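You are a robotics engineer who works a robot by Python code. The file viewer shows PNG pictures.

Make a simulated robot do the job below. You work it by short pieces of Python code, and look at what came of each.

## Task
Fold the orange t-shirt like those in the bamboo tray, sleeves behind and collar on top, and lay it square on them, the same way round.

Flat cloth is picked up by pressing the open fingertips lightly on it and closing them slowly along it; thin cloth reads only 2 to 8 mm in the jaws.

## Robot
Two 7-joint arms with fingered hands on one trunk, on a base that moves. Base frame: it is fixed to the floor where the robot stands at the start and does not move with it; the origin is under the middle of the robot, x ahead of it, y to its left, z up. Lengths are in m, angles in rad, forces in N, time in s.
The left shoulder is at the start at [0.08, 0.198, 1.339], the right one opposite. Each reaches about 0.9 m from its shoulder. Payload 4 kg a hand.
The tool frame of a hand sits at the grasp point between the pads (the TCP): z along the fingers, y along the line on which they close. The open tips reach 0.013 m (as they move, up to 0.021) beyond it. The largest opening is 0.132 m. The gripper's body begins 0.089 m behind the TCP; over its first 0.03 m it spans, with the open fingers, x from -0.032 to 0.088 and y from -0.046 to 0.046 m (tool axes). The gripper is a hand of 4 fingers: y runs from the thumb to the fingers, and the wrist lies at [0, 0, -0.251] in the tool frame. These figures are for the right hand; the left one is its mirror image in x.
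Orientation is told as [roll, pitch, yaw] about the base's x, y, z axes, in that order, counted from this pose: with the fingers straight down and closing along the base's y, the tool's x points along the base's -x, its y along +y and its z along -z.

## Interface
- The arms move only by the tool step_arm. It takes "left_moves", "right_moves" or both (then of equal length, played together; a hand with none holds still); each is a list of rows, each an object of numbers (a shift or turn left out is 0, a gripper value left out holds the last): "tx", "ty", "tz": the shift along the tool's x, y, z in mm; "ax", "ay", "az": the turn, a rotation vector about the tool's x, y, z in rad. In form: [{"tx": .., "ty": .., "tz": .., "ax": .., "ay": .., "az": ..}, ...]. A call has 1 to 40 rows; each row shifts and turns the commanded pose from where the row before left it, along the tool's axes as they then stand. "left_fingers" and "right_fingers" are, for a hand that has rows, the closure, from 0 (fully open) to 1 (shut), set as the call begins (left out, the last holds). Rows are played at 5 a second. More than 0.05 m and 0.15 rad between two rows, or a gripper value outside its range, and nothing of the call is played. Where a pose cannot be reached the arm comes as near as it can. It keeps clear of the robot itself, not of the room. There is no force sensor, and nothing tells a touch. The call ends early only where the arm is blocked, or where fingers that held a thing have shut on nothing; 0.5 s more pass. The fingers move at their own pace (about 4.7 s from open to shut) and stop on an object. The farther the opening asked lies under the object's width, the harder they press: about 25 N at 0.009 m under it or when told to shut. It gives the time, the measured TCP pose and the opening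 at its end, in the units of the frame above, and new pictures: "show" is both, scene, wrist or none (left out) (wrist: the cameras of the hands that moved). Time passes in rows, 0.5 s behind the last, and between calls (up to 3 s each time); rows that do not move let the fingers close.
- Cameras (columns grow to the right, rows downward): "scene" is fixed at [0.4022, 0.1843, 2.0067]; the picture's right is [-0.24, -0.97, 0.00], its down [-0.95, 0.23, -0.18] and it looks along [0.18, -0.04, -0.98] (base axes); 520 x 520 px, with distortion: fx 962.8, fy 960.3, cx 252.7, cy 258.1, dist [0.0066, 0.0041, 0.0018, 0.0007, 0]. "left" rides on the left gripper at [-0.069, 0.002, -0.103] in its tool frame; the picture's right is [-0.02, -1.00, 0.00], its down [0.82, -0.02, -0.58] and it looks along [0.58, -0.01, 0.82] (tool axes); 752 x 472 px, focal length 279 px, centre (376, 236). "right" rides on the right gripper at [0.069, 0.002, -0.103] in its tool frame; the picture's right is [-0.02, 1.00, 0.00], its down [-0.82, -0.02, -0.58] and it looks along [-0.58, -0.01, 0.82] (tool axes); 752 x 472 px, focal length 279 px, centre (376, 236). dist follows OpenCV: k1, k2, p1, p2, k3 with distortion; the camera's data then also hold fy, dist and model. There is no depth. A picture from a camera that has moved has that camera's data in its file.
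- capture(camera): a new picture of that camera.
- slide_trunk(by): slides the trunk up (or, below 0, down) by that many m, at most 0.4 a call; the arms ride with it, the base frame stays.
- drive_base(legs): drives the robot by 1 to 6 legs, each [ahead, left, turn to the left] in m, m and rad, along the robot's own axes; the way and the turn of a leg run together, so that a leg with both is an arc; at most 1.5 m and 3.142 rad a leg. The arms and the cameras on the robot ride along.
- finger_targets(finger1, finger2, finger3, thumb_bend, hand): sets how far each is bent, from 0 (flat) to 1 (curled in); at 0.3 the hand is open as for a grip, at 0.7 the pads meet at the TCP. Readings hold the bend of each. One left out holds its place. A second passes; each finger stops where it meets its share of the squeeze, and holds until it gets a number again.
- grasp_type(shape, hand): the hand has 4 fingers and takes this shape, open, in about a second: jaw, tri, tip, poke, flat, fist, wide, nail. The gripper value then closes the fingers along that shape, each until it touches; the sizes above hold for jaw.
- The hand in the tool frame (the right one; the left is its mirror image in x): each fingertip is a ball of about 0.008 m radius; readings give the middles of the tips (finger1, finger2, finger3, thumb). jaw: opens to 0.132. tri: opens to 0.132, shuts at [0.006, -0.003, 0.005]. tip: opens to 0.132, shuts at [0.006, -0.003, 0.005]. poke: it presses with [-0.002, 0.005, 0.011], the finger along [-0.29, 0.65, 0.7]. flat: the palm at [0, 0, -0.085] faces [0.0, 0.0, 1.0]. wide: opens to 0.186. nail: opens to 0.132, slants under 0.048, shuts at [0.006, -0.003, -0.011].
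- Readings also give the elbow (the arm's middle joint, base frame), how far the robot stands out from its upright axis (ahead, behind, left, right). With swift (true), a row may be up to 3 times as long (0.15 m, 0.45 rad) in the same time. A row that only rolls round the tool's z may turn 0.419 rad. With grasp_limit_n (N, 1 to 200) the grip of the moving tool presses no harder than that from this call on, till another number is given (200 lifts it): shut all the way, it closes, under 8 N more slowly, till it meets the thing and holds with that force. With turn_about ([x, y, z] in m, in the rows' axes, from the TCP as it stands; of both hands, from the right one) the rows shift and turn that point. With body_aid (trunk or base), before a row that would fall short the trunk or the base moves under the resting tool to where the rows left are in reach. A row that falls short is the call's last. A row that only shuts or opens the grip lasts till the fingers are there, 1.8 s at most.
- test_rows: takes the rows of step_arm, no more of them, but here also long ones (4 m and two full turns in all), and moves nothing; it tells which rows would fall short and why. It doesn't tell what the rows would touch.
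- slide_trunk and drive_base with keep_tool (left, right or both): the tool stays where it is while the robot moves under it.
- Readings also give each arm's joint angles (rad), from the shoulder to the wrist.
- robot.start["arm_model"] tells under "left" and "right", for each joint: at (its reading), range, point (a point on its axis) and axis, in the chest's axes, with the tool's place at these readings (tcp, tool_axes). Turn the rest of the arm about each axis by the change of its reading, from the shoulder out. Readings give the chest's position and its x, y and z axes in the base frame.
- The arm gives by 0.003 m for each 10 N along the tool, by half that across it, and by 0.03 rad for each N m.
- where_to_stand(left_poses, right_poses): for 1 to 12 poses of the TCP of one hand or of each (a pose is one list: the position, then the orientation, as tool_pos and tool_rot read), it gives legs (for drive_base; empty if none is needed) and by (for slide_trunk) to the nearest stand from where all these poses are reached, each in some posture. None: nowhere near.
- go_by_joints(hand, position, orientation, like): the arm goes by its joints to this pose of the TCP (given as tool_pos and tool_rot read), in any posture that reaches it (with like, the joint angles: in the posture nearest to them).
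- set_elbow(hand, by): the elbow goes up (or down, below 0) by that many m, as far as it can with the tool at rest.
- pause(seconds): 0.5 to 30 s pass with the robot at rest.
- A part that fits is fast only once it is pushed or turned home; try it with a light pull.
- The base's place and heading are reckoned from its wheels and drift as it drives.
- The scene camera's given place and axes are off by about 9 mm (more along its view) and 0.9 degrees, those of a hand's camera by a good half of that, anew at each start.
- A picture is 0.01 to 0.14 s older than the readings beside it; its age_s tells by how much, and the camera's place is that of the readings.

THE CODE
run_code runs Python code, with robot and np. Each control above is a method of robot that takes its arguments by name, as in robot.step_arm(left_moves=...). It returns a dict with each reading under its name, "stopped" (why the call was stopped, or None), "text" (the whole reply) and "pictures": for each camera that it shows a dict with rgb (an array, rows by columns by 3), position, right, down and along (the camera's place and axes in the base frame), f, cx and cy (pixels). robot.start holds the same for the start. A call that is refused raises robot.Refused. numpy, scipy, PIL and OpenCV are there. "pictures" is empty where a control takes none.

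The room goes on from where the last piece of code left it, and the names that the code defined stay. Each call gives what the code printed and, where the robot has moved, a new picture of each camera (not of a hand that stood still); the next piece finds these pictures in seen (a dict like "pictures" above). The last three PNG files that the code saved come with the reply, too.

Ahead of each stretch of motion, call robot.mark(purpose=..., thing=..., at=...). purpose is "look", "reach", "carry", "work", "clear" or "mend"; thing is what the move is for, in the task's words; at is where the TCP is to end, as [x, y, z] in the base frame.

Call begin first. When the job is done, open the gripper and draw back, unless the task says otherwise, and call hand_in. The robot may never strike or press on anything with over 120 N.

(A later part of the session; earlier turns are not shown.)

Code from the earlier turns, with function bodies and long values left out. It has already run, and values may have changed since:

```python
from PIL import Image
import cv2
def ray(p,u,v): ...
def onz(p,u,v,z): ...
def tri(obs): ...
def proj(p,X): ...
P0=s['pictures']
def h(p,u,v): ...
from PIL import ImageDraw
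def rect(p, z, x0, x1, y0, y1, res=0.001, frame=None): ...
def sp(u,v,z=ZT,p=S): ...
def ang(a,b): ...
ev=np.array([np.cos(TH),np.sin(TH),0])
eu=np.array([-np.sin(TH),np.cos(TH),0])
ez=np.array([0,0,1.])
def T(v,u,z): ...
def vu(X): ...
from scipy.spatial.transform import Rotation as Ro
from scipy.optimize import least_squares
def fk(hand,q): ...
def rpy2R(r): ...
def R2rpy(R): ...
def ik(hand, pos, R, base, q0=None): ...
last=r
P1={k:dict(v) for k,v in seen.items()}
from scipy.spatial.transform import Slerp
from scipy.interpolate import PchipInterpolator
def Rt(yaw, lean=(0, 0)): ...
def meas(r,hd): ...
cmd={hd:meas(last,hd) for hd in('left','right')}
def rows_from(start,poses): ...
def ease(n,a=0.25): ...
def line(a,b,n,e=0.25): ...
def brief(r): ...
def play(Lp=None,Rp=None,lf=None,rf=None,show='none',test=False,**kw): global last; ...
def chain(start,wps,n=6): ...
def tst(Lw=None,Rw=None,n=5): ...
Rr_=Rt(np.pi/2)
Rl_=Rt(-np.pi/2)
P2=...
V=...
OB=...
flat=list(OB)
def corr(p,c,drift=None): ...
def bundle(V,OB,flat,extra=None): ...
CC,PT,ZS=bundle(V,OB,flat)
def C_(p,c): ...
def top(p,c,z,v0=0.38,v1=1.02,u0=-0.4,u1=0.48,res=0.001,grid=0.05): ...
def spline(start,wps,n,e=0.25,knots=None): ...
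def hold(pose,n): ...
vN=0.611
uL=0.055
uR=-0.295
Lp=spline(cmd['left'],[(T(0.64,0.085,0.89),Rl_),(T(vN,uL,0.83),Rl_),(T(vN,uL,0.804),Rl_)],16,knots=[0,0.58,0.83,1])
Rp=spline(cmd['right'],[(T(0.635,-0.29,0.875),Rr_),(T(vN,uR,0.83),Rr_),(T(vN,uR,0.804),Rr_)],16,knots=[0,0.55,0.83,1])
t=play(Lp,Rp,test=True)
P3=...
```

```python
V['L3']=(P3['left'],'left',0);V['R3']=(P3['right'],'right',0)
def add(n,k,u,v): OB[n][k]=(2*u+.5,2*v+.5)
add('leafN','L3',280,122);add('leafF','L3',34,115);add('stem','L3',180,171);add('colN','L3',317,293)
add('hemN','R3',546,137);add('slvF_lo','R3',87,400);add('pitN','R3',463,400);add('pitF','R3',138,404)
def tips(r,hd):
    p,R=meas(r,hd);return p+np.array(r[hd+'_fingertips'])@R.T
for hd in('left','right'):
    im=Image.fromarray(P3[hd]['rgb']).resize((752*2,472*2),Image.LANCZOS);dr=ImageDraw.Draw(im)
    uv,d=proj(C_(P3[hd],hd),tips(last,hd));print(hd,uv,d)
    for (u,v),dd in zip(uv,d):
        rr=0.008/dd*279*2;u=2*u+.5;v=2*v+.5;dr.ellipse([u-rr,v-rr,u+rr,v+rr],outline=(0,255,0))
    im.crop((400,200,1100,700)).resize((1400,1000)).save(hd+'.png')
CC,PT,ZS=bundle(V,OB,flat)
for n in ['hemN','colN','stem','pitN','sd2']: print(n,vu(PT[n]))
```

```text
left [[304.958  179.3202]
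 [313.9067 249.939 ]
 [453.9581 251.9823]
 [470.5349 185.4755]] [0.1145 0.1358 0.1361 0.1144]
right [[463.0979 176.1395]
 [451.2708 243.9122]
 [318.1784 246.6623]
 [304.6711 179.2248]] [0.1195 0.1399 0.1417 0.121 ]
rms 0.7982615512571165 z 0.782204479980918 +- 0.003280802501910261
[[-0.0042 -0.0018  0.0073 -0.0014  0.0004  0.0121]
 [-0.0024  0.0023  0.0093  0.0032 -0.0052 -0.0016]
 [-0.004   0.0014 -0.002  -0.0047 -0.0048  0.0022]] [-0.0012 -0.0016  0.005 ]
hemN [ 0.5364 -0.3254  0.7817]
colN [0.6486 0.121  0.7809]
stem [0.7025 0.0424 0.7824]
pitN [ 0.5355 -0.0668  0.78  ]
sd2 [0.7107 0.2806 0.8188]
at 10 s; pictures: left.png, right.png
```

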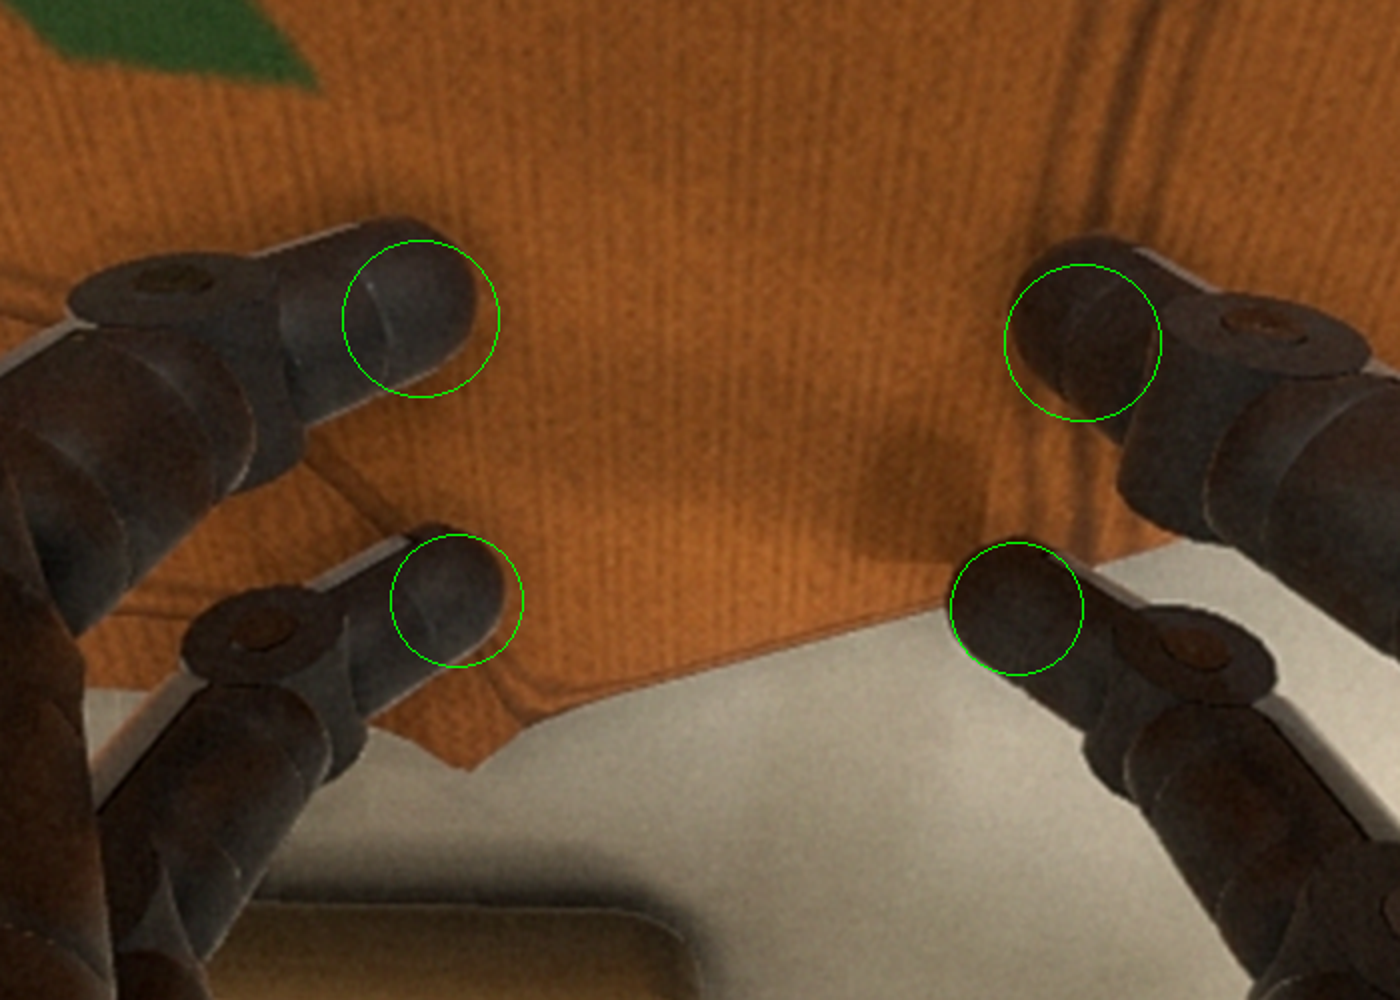

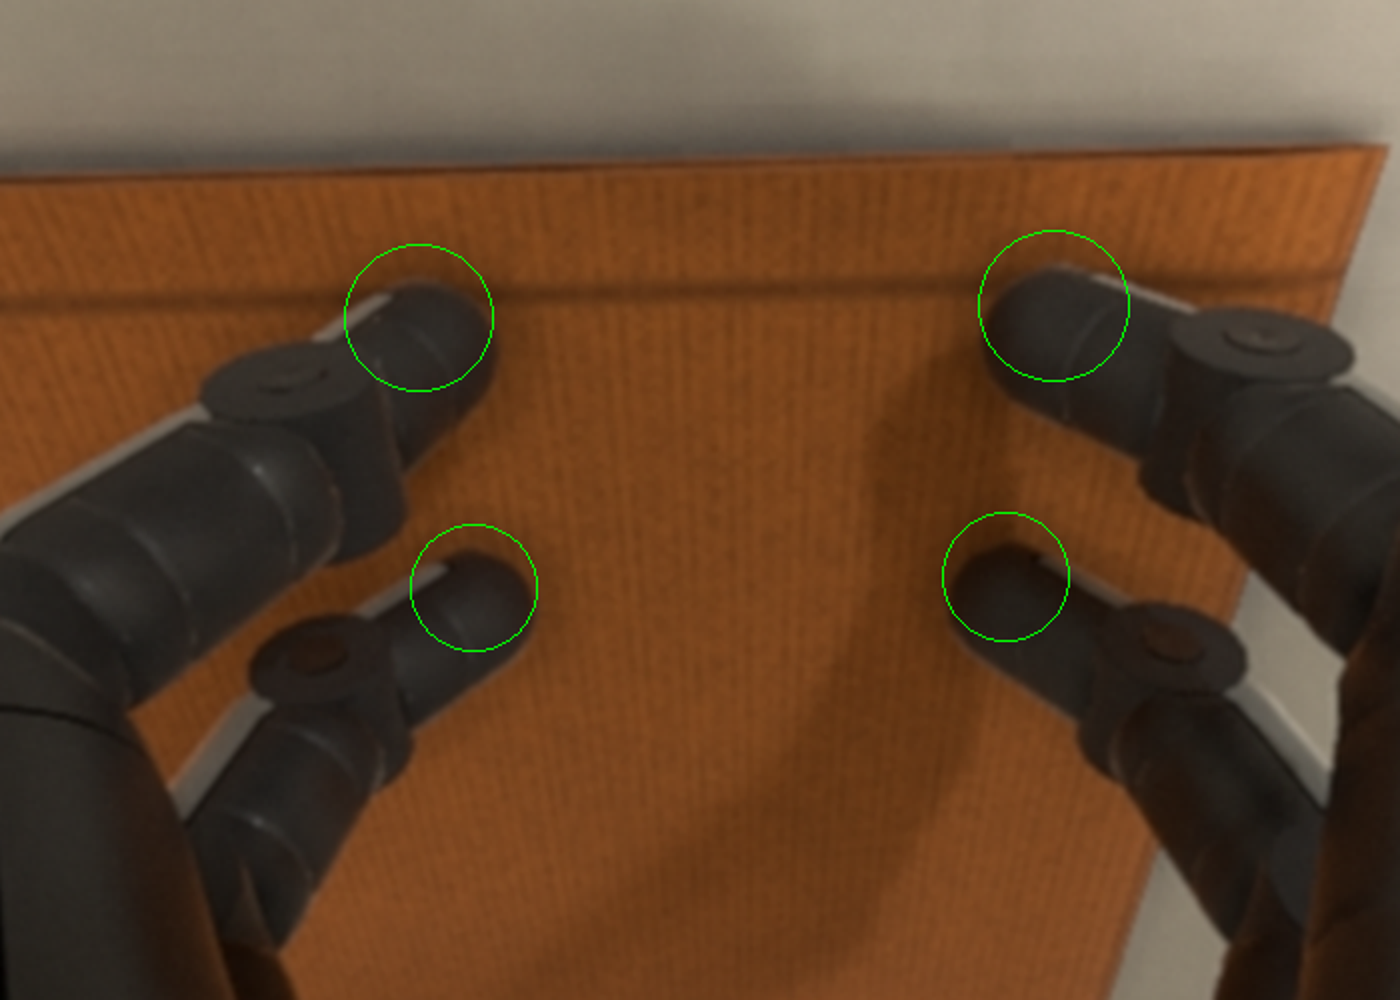

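```python
TL=tips(last,'left');TR=tips(last,'right')
fo={'L3':(TL,np.array([(402,293),(440,588),(1012,607),(1090,312)])/4+[199.625,99.625]),'R3':(TR,np.array([(1058,340),(1012,610),(472,615),(422,357)])/4+[199.625,99.625])}
def extra(x,C): return [((proj(C[k],X)[0]-uv)/1.5).ravel() for k,(X,uv) in fo.items()]
CC,PT,ZS=bundle(V,OB,flat,extra)
for n in PT: print(n,vu(PT[n]))
print([vu(t) for t in TL],[vu(t) for t in TR])
```

```text
rms 0.8318781331188103 z 0.7813499989351561 +- 0.0008424585530754613
[[-0.0027 -0.0011  0.0057 -0.0012 -0.0006  0.0123]
 [-0.0013  0.0026  0.0098  0.0042 -0.0079 -0.0019]
 [-0.0044 -0.0008 -0.0018 -0.0085 -0.0033  0.0023]] [-0.0021 -0.001   0.0028]
hemN [ 0.5359 -0.3262  0.7793]
hemF [ 0.8653 -0.3264  0.781 ]
colN [0.6481 0.1212 0.7805]
colF [0.7559 0.1216 0.781 ]
tabC [ 0.4139 -0.3594  0.7794]
slvN_lo [ 0.4987 -0.0807  0.7822]
slvN_tip [0.4436 0.0104 0.7825]
slvF_lo [ 0.9043 -0.0824  0.7816]
slvF_tip [0.9608 0.0084 0.7812]
pitN [ 0.535  -0.0666  0.7791]
pitF [ 0.8666 -0.0659  0.7791]
leafF [0.7513 0.02   0.7827]
leafN [0.653  0.0202 0.7819]
stem [0.7019 0.0428 0.7819]
d0 [ 0.7271 -0.0419  0.7816]
d1 [ 0.7143 -0.0465  0.7818]
d2 [ 0.7019 -0.0478  0.7816]
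d3 [ 0.6892 -0.0462  0.7816]
d4 [ 0.6768 -0.0416  0.7818]
sd0 [0.716  0.2562 0.8195]
sd1 [0.7121 0.2683 0.8198]
sd2 [0.7102 0.2805 0.8186]
sd3 [0.7117 0.2936 0.82  ]
sd4 [0.7145 0.3066 0.8215]
stNR [0.6612 0.19   0.8178]
stNL [0.6554 0.3592 0.8205]
trNR [0.6148 0.157  0.7955]
trNL [0.6129 0.4078 0.7952]
trFR [0.9061 0.1575 0.7925]
[array([0.6434, 0.0356, 0.798 ]), array([0.6437, 0.0725, 0.7983]), array([0.5754, 0.0718, 0.7983]), array([0.5754, 0.036 , 0.7991])] [array([ 0.5761, -0.3136,  0.7986]), array([ 0.5767, -0.2776,  0.7993]), array([ 0.6439, -0.2774,  0.7989]), array([ 0.6444, -0.3139,  0.7981])]
at 10 s; pictures: none, as the robot has not moved
```

```python
Lp=line(cmd['left'],(T(vN+0.001,uL,0.792),Rl_),4)
Rp=line(cmd['right'],(T(vN+0.001,uR,0.792),Rr_),4)
r=play(Lp,Rp)
```

```text
t 11.6 stopped None chest z 1.3317
left vu [0.6106 0.0546 0.7957] err mm [-1.4 -0.4  3.7] rot err [ 0.002 -0.004  0.002] w 0.0524 bend [0.54, 0.54, 0.54, 0.54] 
   tips [[-0.0181, 0.0341, 0.0053], [0.018, 0.0337, 0.0044], [0.0183, -0.0333, 0.0055], [-0.0182, -0.0344, 0.0053]] q [-0.531, -0.518, 0.993, 1.196, 0.686, -2.049, 1.229]
right vu [ 0.6115 -0.2957  0.7954] err mm [-0.5 -0.7  3.4] rot err [ 0.004 -0.002  0.   ] w 0.053 bend [0.54, 0.54, 0.54, 0.54] 
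   tips [[0.0182, 0.0342, 0.0054], [-0.0178, 0.0336, 0.0048], [-0.018, -0.0336, 0.0053], [0.0185, -0.0341, 0.006]] q [0.403, -0.654, 1.152, 1.121, 2.496, 1.977, -1.061]
at 12 s; pictures: scene, right, left
```

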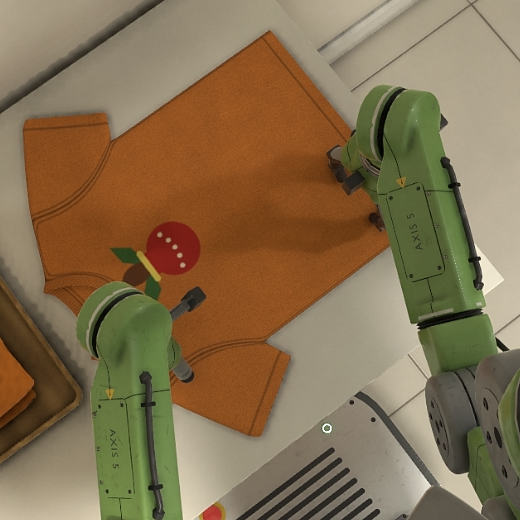

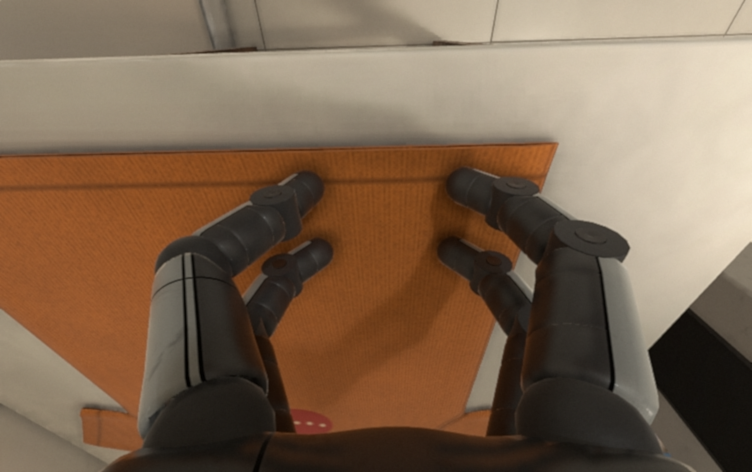

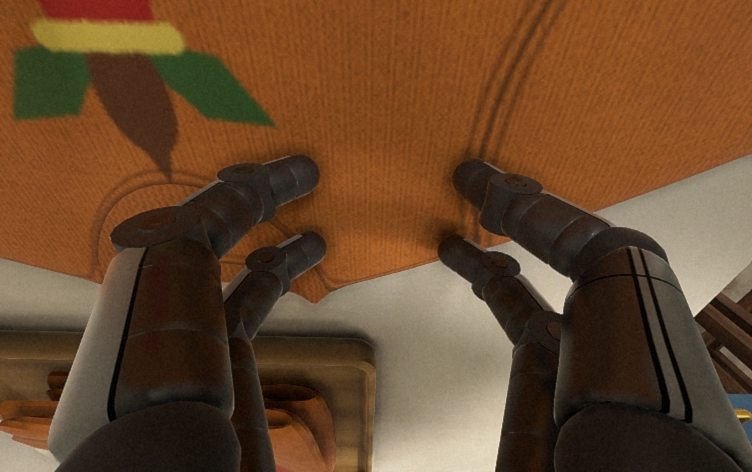

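```python
robot.mark(purpose='work',thing='orange t-shirt, near side and sleeve',at=list(T(vN,uL,0.795)))
Lp=hold((T(vN+0.001,uL,0.7935),Rl_),10);Rp=hold((T(vN+0.001,uR,0.7935),Rr_),10)
r=play(Lp,Rp,lf=1,rf=1)
```

```text
t 14.1 stopped None chest z 1.3316
left vu [0.611  0.0544 0.7973] err mm [-1.  -0.6  3.8] rot err [ 0.002 -0.005  0.002] w 0.0 bend [0.67, 0.68, 0.69, 0.7] 
   tips [[-0.0187, 0.0122, 0.006], [0.0177, 0.0099, 0.0074], [0.0177, -0.0087, 0.007], [-0.0177, -0.008, 0.0063]] q [-0.531, -0.522, 0.997, 1.199, 0.688, -2.053, 1.23]
right vu [ 0.6122 -0.2954  0.797 ] err mm [ 0.2 -0.4  3.5] rot err [ 0.005 -0.006  0.   ] w 0.0 bend [0.66, 0.67, 0.7, 0.7] 
   tips [[0.0181, 0.0139, 0.0077], [-0.0182, 0.0125, 0.0062], [-0.0179, -0.0082, 0.0055], [0.0175, -0.0055, 0.0074]] q [0.401, -0.658, 1.155, 1.126, 2.496, 1.979, -1.059]
at 14 s; pictures: scene, right, left
```

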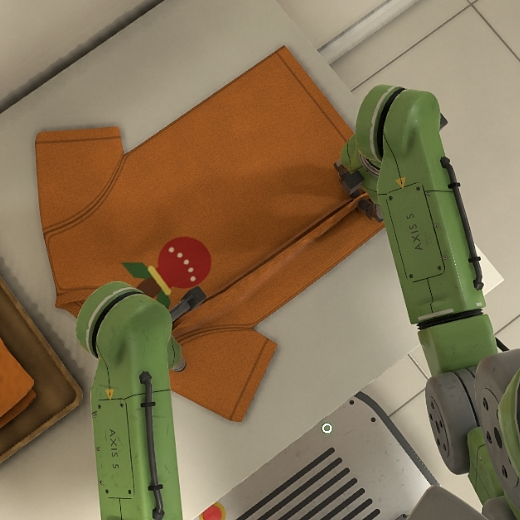

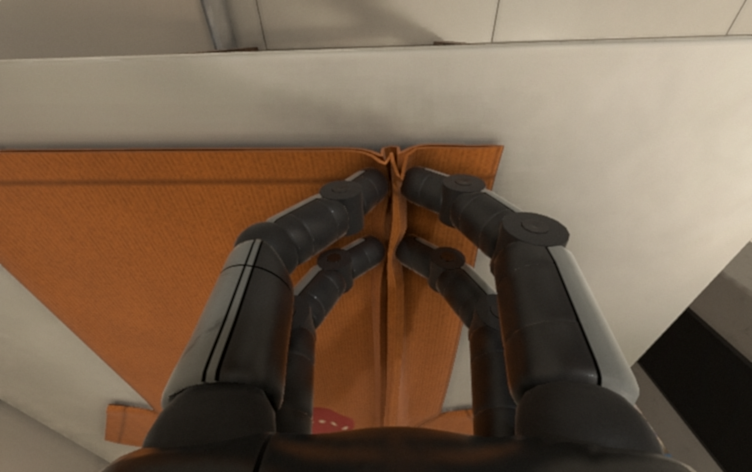

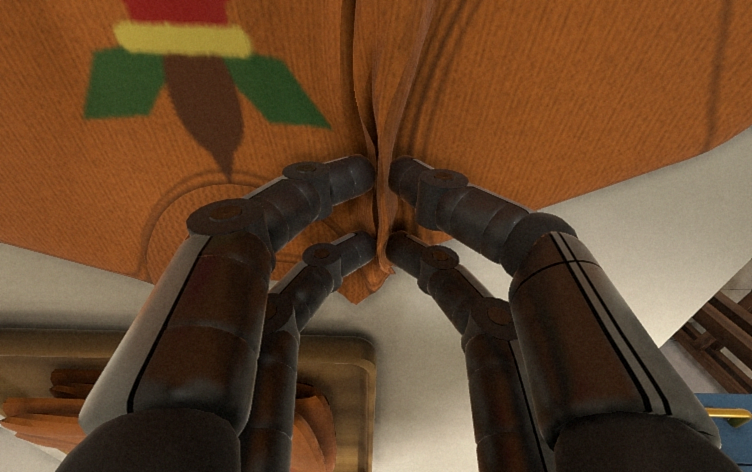

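```python
def crop(p,box,k,name): 
    im=Image.fromarray(p['rgb']).crop(box);im.resize((int(im.width*k),int(im.height*k)),Image.BICUBIC).save(name)
crop(seen['right'],(310,120,510,280),6,'a.png');crop(seen['left'],(290,100,490,320),5,'b.png')
top(seen['scene'],'scene',0.782,res=0.0008).save('c.png')
```

```text
at 14 s; pictures: a.png, b.png, c.png
```

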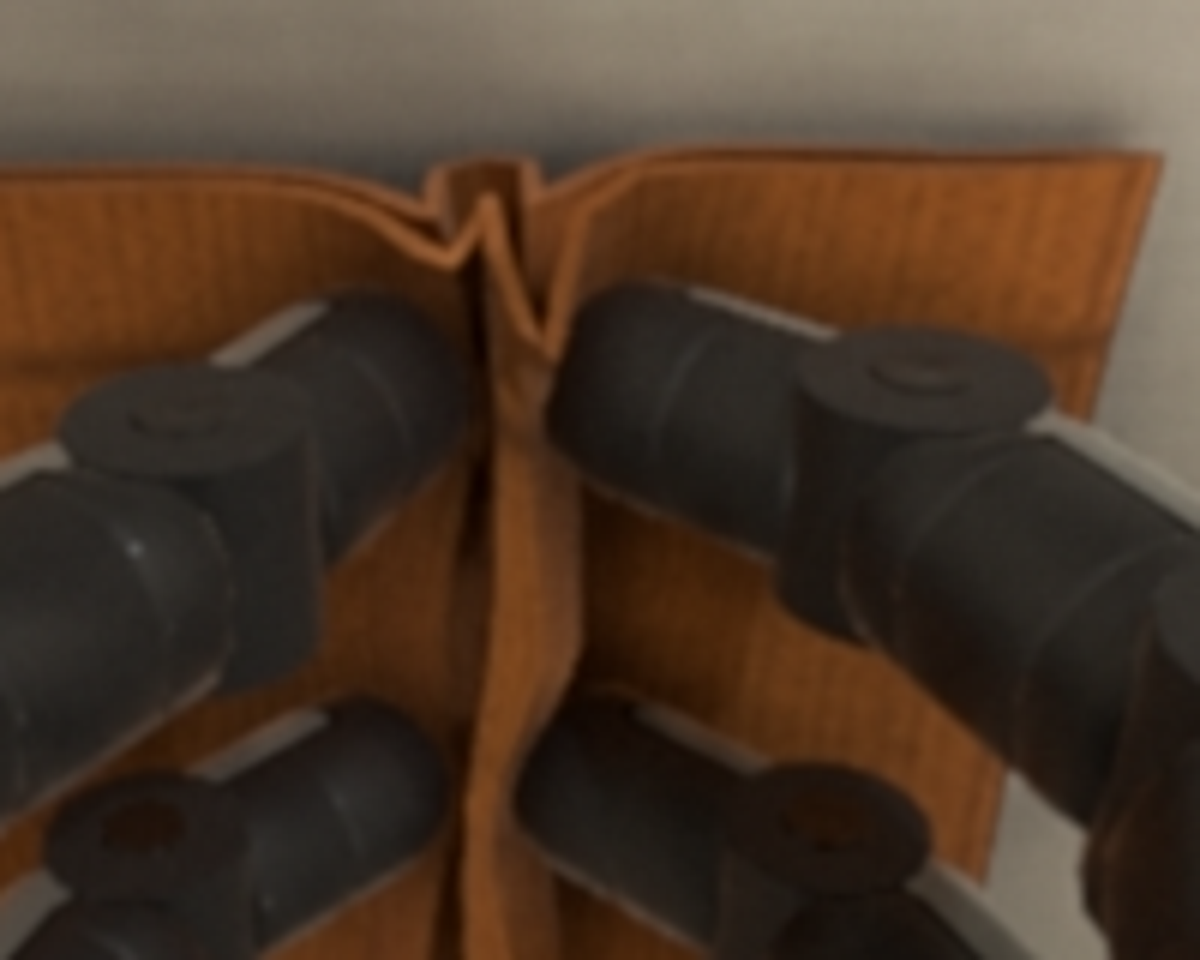

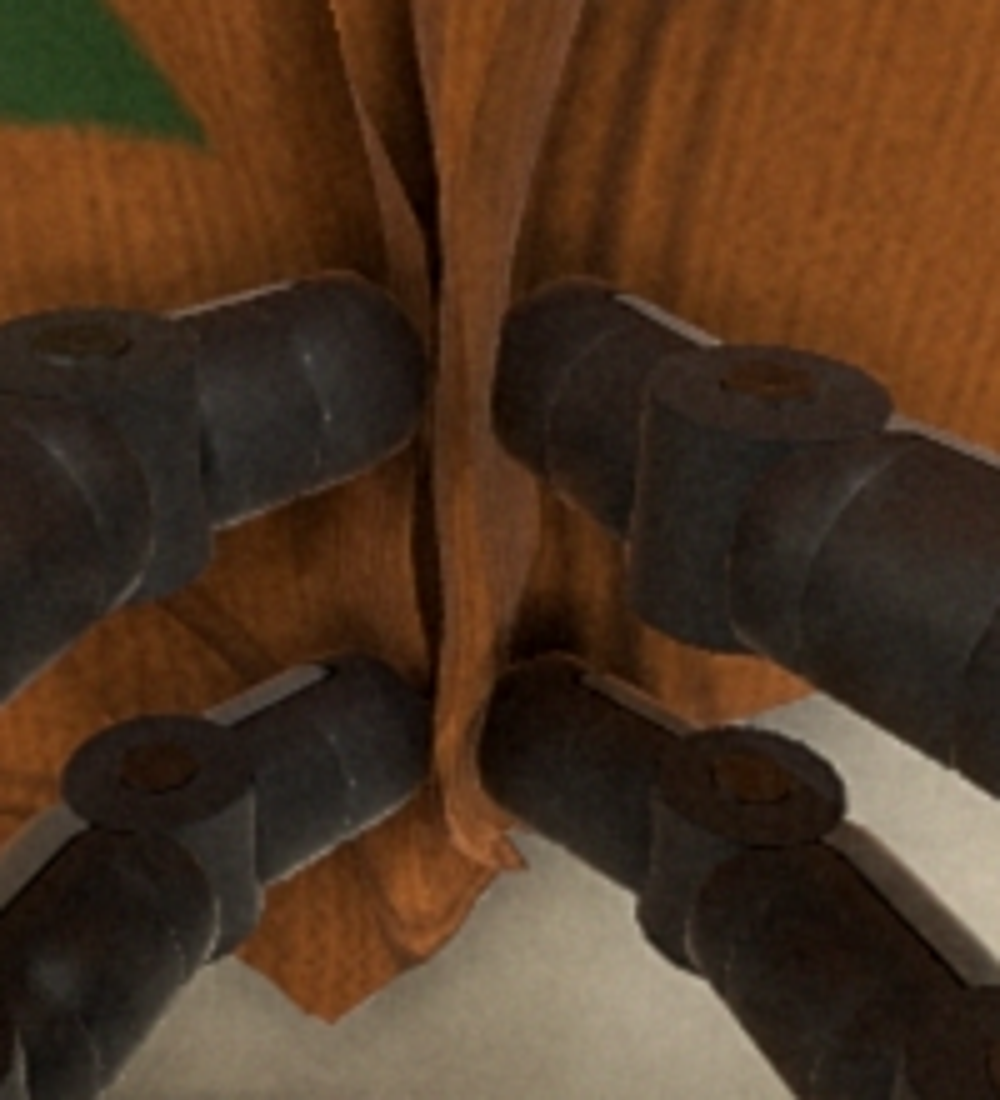

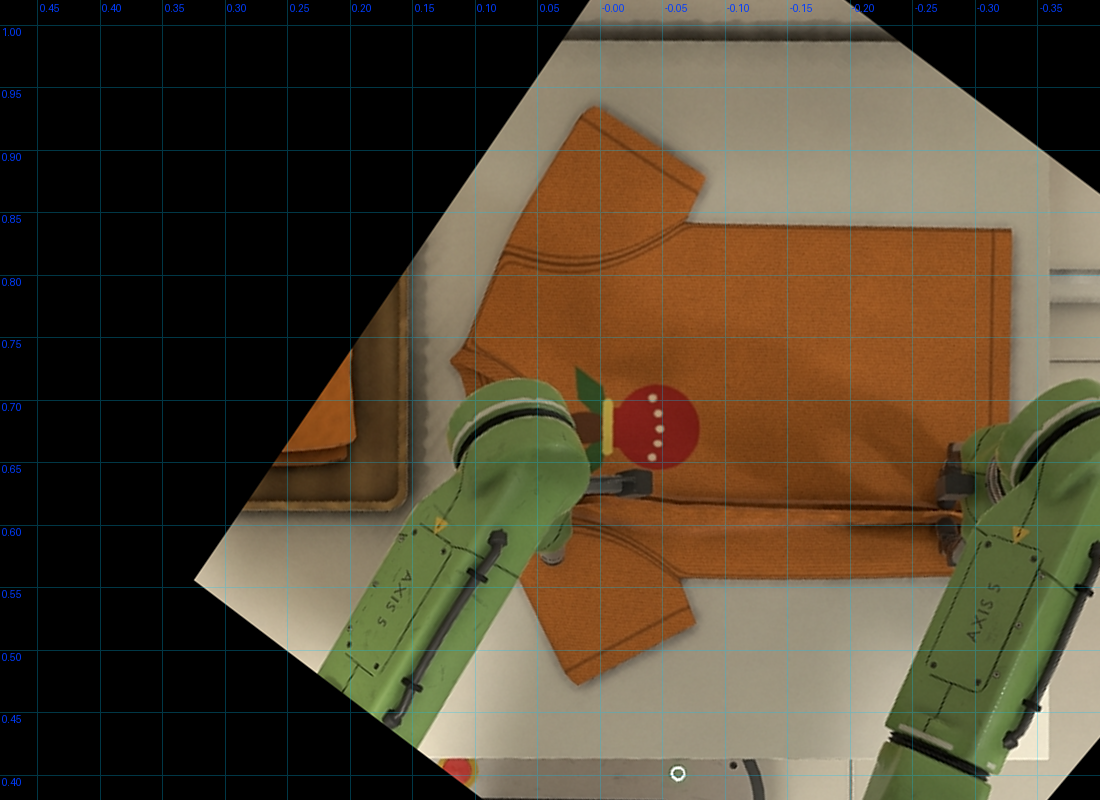

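```python
def both(wps,n,uL,uR,knots=None,e=0.25,RL=None,RR=None):
    Lw=[(T(v,uL,z),Rt(-np.pi/2,(ln,0))) for v,z,ln in wps];Rw=[(T(v,uR,z),Rt(np.pi/2,(ln,0))) for v,z,ln in wps]
    return spline(cmd['left'],Lw,n,e,knots),spline(cmd['right'],Rw,n,e,knots)
Lp,Rp=both([(0.618,0.825,0),(0.67,0.90,0),(0.755,0.958,0)],16,uL+0.001,uR-0.001)
t=play(Lp,Rp,test=True)
if 'every row' in t['text']:
    robot.mark(purpose='work',thing='orange t-shirt, near side and sleeve',at=list(T(0.755,uL,0.958)))
    r=play(Lp,Rp)
```

```text
every row is in reach
left fingertips at the last pose, as now bent (base frame): [[0.691, 0.329, 0.953], [0.675, 0.362, 0.953], [0.659, 0.355, 0.953], [0.675, 0.321, 0.953]]
right fingertips at the last pose, as now bent (base frame): [[0.805, -0.004, 0.952], [0.793, 0.03, 0.952], [0.809, 0.036, 0.952], [0.822, 0.003, 0.952]]
t 18.3 stopped None chest z 1.3315
left vu [0.7533 0.0544 0.9584] err mm [-1.7 -1.6  0.4] rot err [ 0.003 -0.001  0.002] w 0.0 bend [0.68, 0.69, 0.7, 0.7] 
   tips [[-0.0176, 0.0106, 0.0061], [0.0184, 0.0097, 0.0064], [0.0182, -0.0085, 0.0062], [-0.0189, -0.0068, 0.0066]] q [-0.372, -0.058, 1.267, 0.719, 0.974, -2.489, 1.356]
right vu [ 0.7541 -0.2969  0.9573] err mm [-0.9 -0.9 -0.7] rot err [0.005 0.    0.   ] w 0.0 bend [0.67, 0.68, 0.71, 0.7] 
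   tips [[0.0176, 0.0126, 0.005], [-0.0176, 0.0118, 0.0061], [-0.0181, -0.0058, 0.0047], [0.0175, -0.0049, 0.0049]] q [0.279, -0.129, 1.358, 0.681, 2.197, 2.454, -1.236]
at 18 s; pictures: scene, right, left
```

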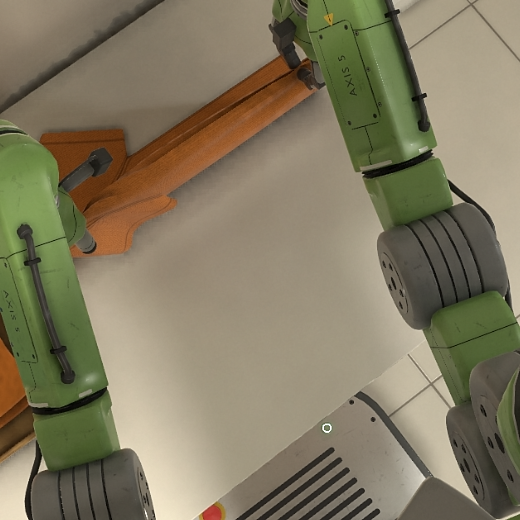

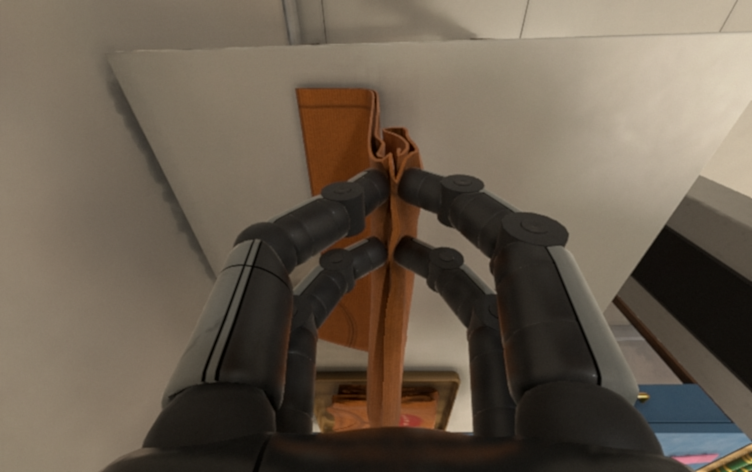

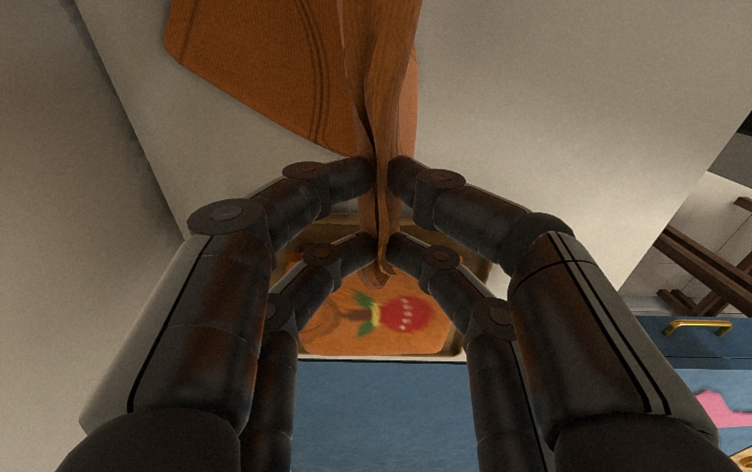

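```python
crop(seen['right'],(280,70,480,270),5,'a.png');crop(seen['scene'],(20,30,340,290),4,'b.png');crop(seen['left'],(280,0,480,300),3.5,'c.png')
pS=C_(seen['scene'],'scene')
for uv in[(175,203),(128,252)]:
    for z in(0.782,0.8,0.83,0.86):print(uv,vu(onz(pS,*uv,z)))
```

```text
(175, 203) [ 0.7484 -0.0824  0.782 ]
(175, 203) [ 0.744 -0.081  0.8  ]
(175, 203) [ 0.7365 -0.0786  0.83  ]
(175, 203) [ 0.729  -0.0762  0.86  ]
(128, 252) [0.7325 0.0045 0.782 ]
(128, 252) [0.7283 0.0046 0.8   ]
(128, 252) [0.7212 0.0049 0.83  ]
(128, 252) [0.7142 0.0052 0.86  ]
at 18 s; pictures: a.png, b.png, c.png
```

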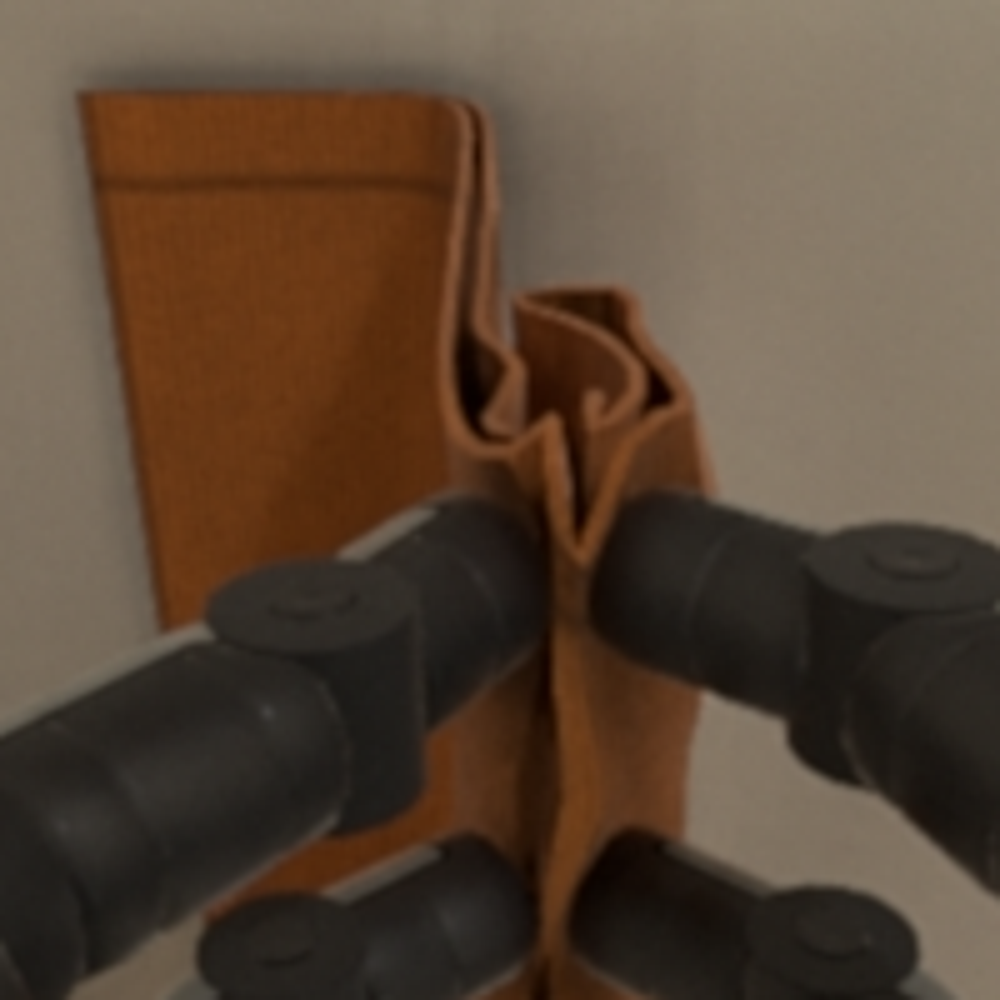

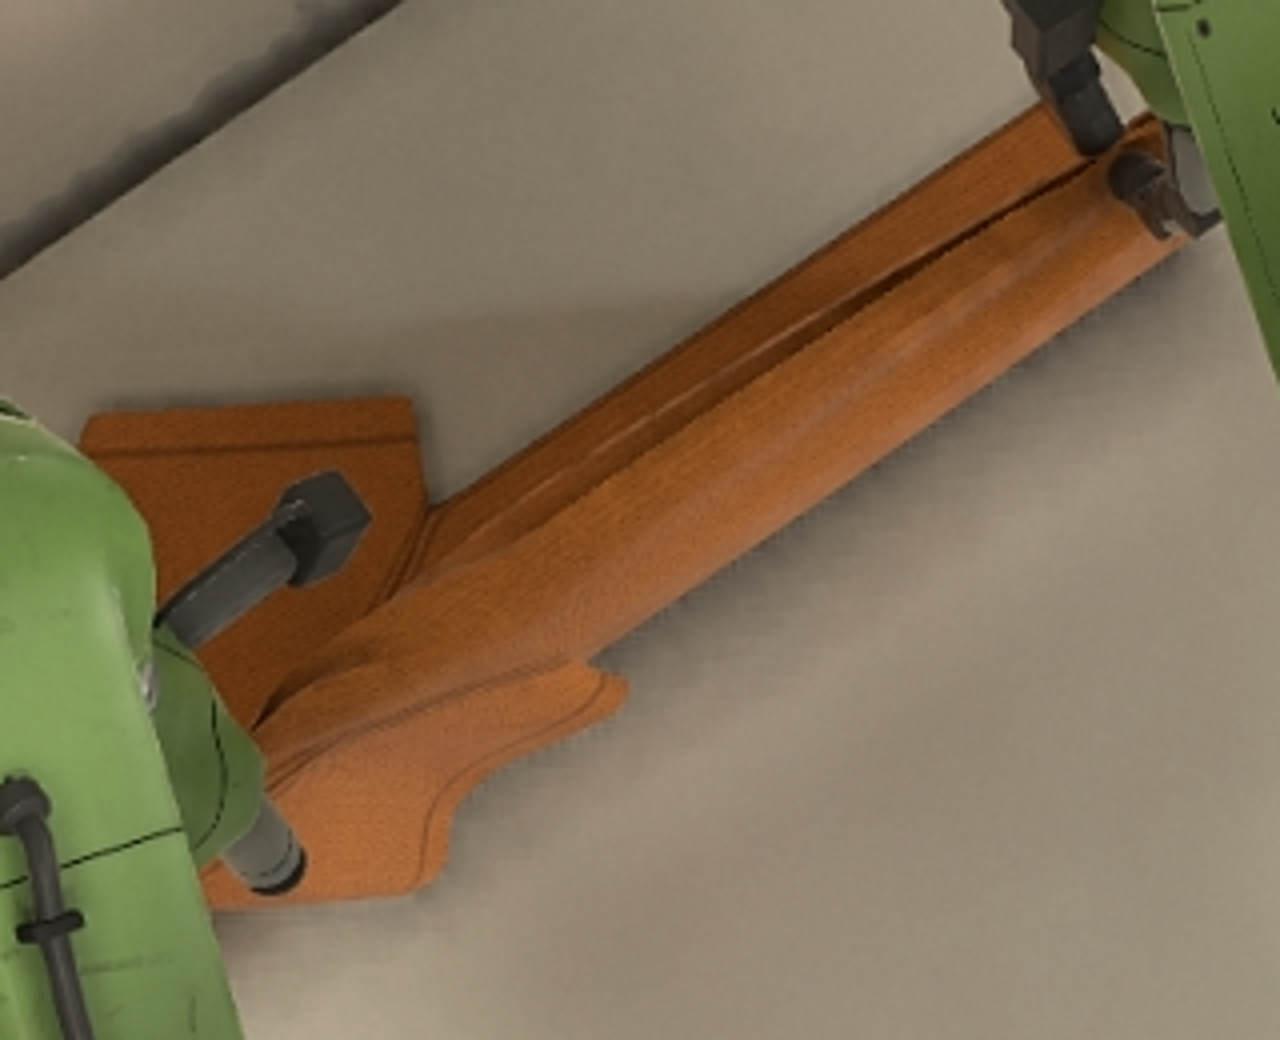

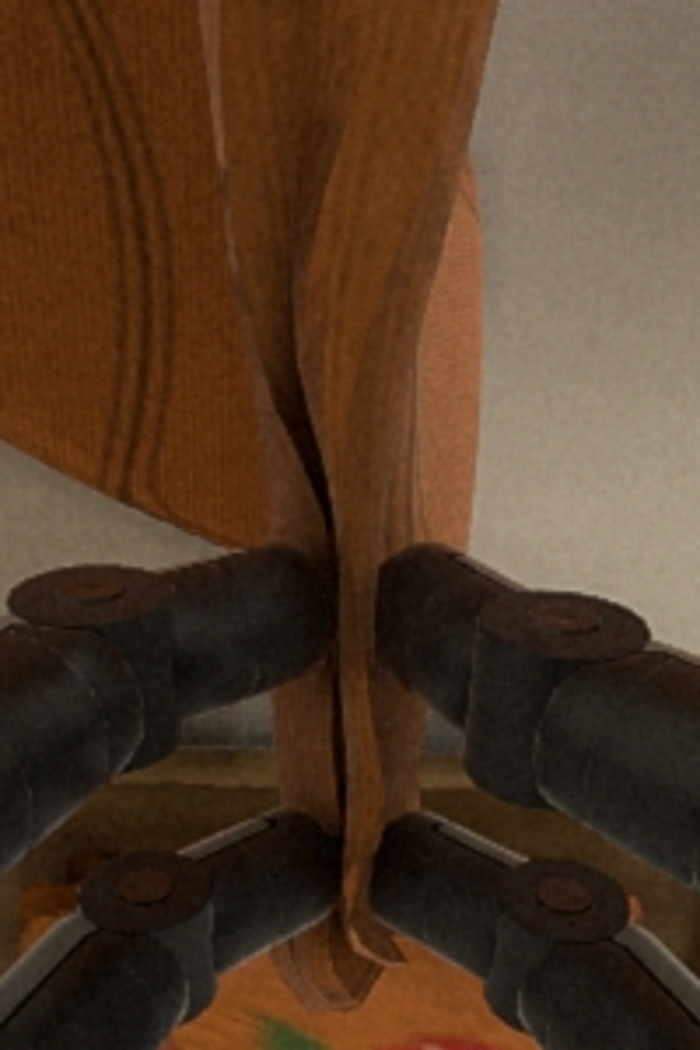

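```python
for ln in(0.45,0.3,0.15):
    wps=[(0.744,0.927,0),(0.70,0.906,0),(0.665,0.87,0),(0.64,0.841,-0.2*ln),(0.607,0.822,-0.6*ln),(0.58,0.806,-ln)]
    Lp,Rp=both(wps,22,uL+0.001,uR-0.001)
    print(ln);t=play(Lp,Rp,test=True)
```

```text
0.45
right hand would fall short: row 21 (row 21: joint 5 at its end (1 is at the shoulder); short by 0.005 m and 0.035 rad; the last pose is in reach with the trunk moved by -0.1 m; with body_aid the robot looks for a place from which the rows are in reach)
left fingertips at the last pose, as now bent (base frame): [[0.531, 0.262, 0.806], [0.515, 0.295, 0.805], [0.501, 0.289, 0.798], [0.516, 0.255, 0.798]]
right fingertips at the last pose, as now bent (base frame): [[0.647, -0.071, 0.796], [0.635, -0.037, 0.796], [0.649, -0.031, 0.804], [0.662, -0.064, 0.803]]
0.3
every row is in reach
left fingertips at the last pose, as now bent (base frame): [[0.531, 0.262, 0.804], [0.515, 0.295, 0.803], [0.5, 0.289, 0.798], [0.515, 0.255, 0.798]]
right fingertips at the last pose, as now bent (base frame): [[0.646, -0.071, 0.797], [0.634, -0.037, 0.797], [0.648, -0.031, 0.803], [0.661, -0.065, 0.802]]
0.15
every row is in reach
left fingertips at the last pose, as now bent (base frame): [[0.531, 0.262, 0.802], [0.515, 0.295, 0.802], [0.499, 0.288, 0.799], [0.515, 0.255, 0.799]]
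right fingertips at the last pose, as now bent (base frame): [[0.645, -0.071, 0.799], [0.633, -0.037, 0.798], [0.648, -0.031, 0.802], [0.661, -0.065, 0.801]]
at 20 s; pictures: scene
```

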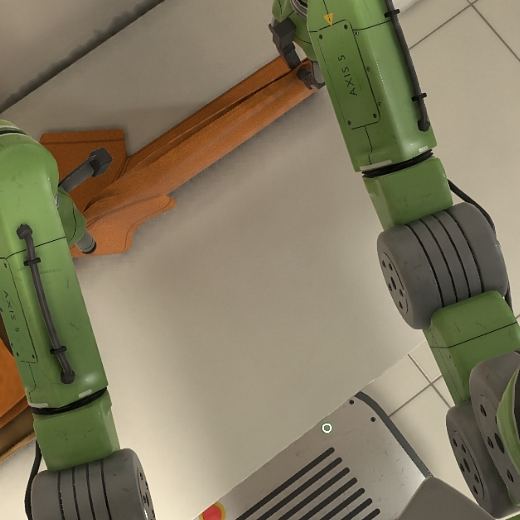

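```python
robot.mark(purpose='work',thing='orange t-shirt, near side and sleeve',at=list(T(0.58,uL,0.806)))
Lp,Rp=both([(0.744,0.927,0),(0.70,0.906,0),(0.665,0.87,0),(0.645,0.846,-0.05)],13,uL+0.001,uR-0.001)
r=play(Lp,Rp)
```

```text
t 23.1 stopped None chest z 1.3333
left vu [0.6437 0.0551 0.8464] err mm [-1.3 -0.9  0.4] rot err [-0.002  0.005  0.002] w 0.0 bend [0.68, 0.69, 0.7, 0.7] 
   tips [[-0.0176, 0.0106, 0.0061], [0.0184, 0.0097, 0.0064], [0.0182, -0.0085, 0.0062], [-0.0189, -0.0068, 0.0066]] q [-0.496, -0.531, 1.166, 1.127, 0.716, -2.135, 1.239]
right vu [ 0.6443 -0.2966  0.8456] err mm [-0.7 -0.6 -0.4] rot err [0.003 0.    0.   ] w 0.0 bend [0.67, 0.68, 0.71, 0.7] 
   tips [[0.0182, 0.0121, 0.0056], [-0.0178, 0.0113, 0.0048], [-0.0181, -0.0058, 0.0047], [0.0175, -0.0049, 0.0049]] q [0.38, -0.632, 1.25, 1.121, 2.454, 2.087, -1.096]
at 23 s; pictures: scene, right, left
```

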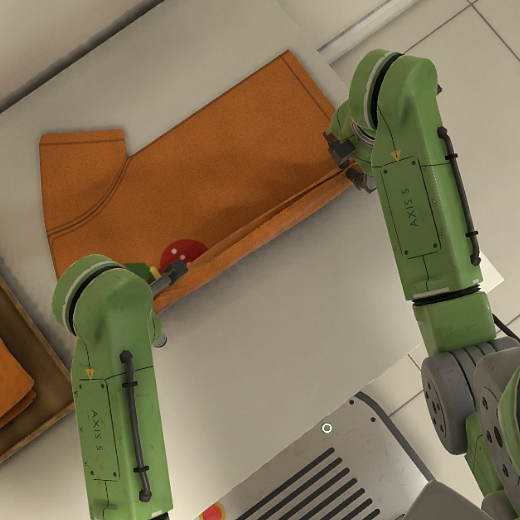

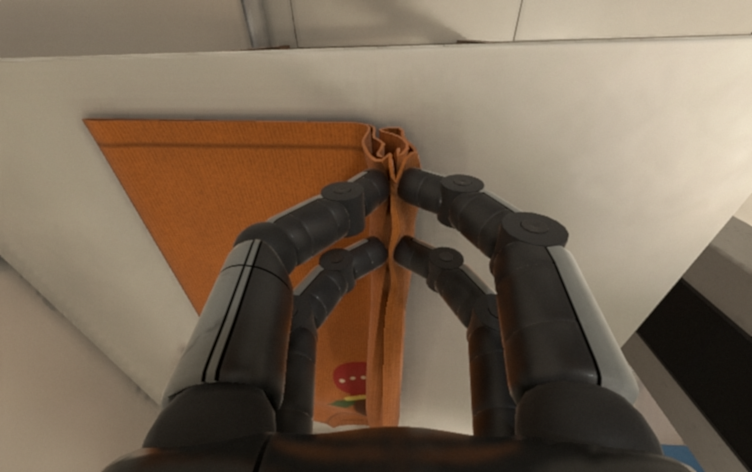

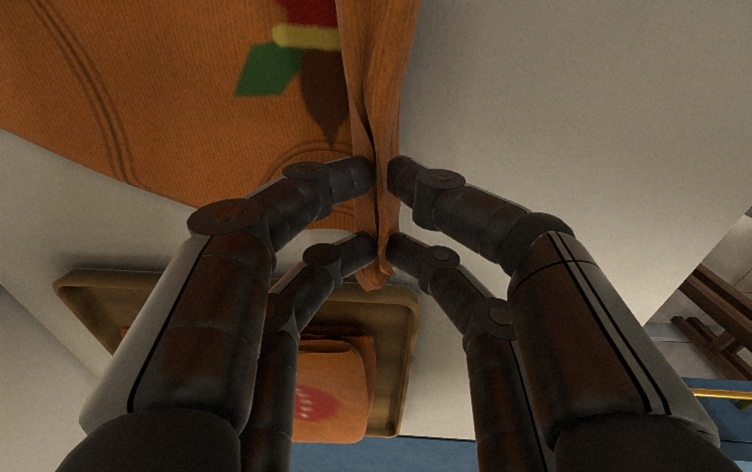

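```python
Lp,Rp=both([(0.636,0.833,-0.09),(0.607,0.818,-0.19),(0.58,0.803,-0.3)],9,uL+0.001,uR-0.001)
r=play(Lp,Rp,show='both')
crop(r['pictures']['right'],(260,90,480,270),5,'a.png')
```

```text
t 27.2 stopped stopped in row 6 (right hand): the arm was blocked; the commanded pose is now the measured one chest z 1.3334
left vu [0.6167 0.055  0.8235] err mm [36.7 -1.  20.5] rot err [-0.051  0.136  0.002] w 0.0 bend [0.68, 0.69, 0.7, 0.7] 
   tips [[-0.0176, 0.0106, 0.0061], [0.0184, 0.0097, 0.0064], [0.0182, -0.0085, 0.0062], [-0.0189, -0.0066, 0.0047]] q [-0.586, -0.665, 1.091, 1.292, 0.539, -1.939, 1.216]
right vu [ 0.6179 -0.2969  0.8236] err mm [37.9 -0.9 20.6] rot err [-0.055  0.132  0.002] w 0.0 bend [0.68, 0.68, 0.71, 0.7] 
   tips [[0.0182, 0.0121, 0.0056], [-0.0178, 0.0113, 0.0048], [-0.0181, -0.0058, 0.0047], [0.018, -0.0055, 0.0062]] q [0.45, -0.773, 1.161, 1.302, 2.611, 1.881, -1.059]
clock: 27.2
left_tool_pos: [0.5477, 0.2887, 0.8235]
left_tool_rot: [0.155, 0.005, -1.173]
left_grip_width: 0.0
left_shape: jaw
left_bend: [0.68, 0.69, 0.7, 0.7]
left_fingertips: [[-0.0176, 0.0106, 0.0061], [0.0184, 0.0097, 0.0064], [0.0182, -0.0085, 0.0062], [-0.0189, -0.0066, 0.0047]]
left_joint angles: [-0.586, -0.665, 1.091, 1.292, 0.539, -1.939, 1.216]
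left_elbow: [0.211, 0.333, 1.063]
right_tool_pos: [0.6846, -0.0355, 0.8236]
right_tool_rot: [-0.157, 0.0, 1.969]
right_grip_width: 0.0
right_shape: jaw
right_bend: [0.68, 0.68, 0.71, 0.7]
right_fingertips: [[0.0182, 0.0121, 0.0056], [-0.0178, 0.0113, 0.0048], [-0.0181, -0.0058, 0.0047], [0.018, -0.0055, 0.0062]]
right_joint angles: [0.45, -0.773, 1.161, 1.302, 2.611, 1.881, -1.059]
right_elbow: [0.341, -0.032, 1.071]
left joints allow a turn about the tool's z of: [4.363, -1.745]
right joints allow a turn about the tool's z of: [4.189, 0.0]
trunk travel left (down, up): [-0.743, 0.097]
robot x, y, heading: [0.2125, 0.1203, 0.388]
stands out: [0.42, 0.28, 0.34, 0.42]
chest position: [0.2135, 0.1196, 1.3334]
chest axes: [[0.9258, 0.3781, -0.0006], [-0.3781, 0.9258, 0.0003], [0.0007, 0.0, 1.0]]
stopped in row 6 (right hand): the arm was blocked; the commanded pose is now the measured one
at 27 s; pictures: scene, right, left, a.png
```

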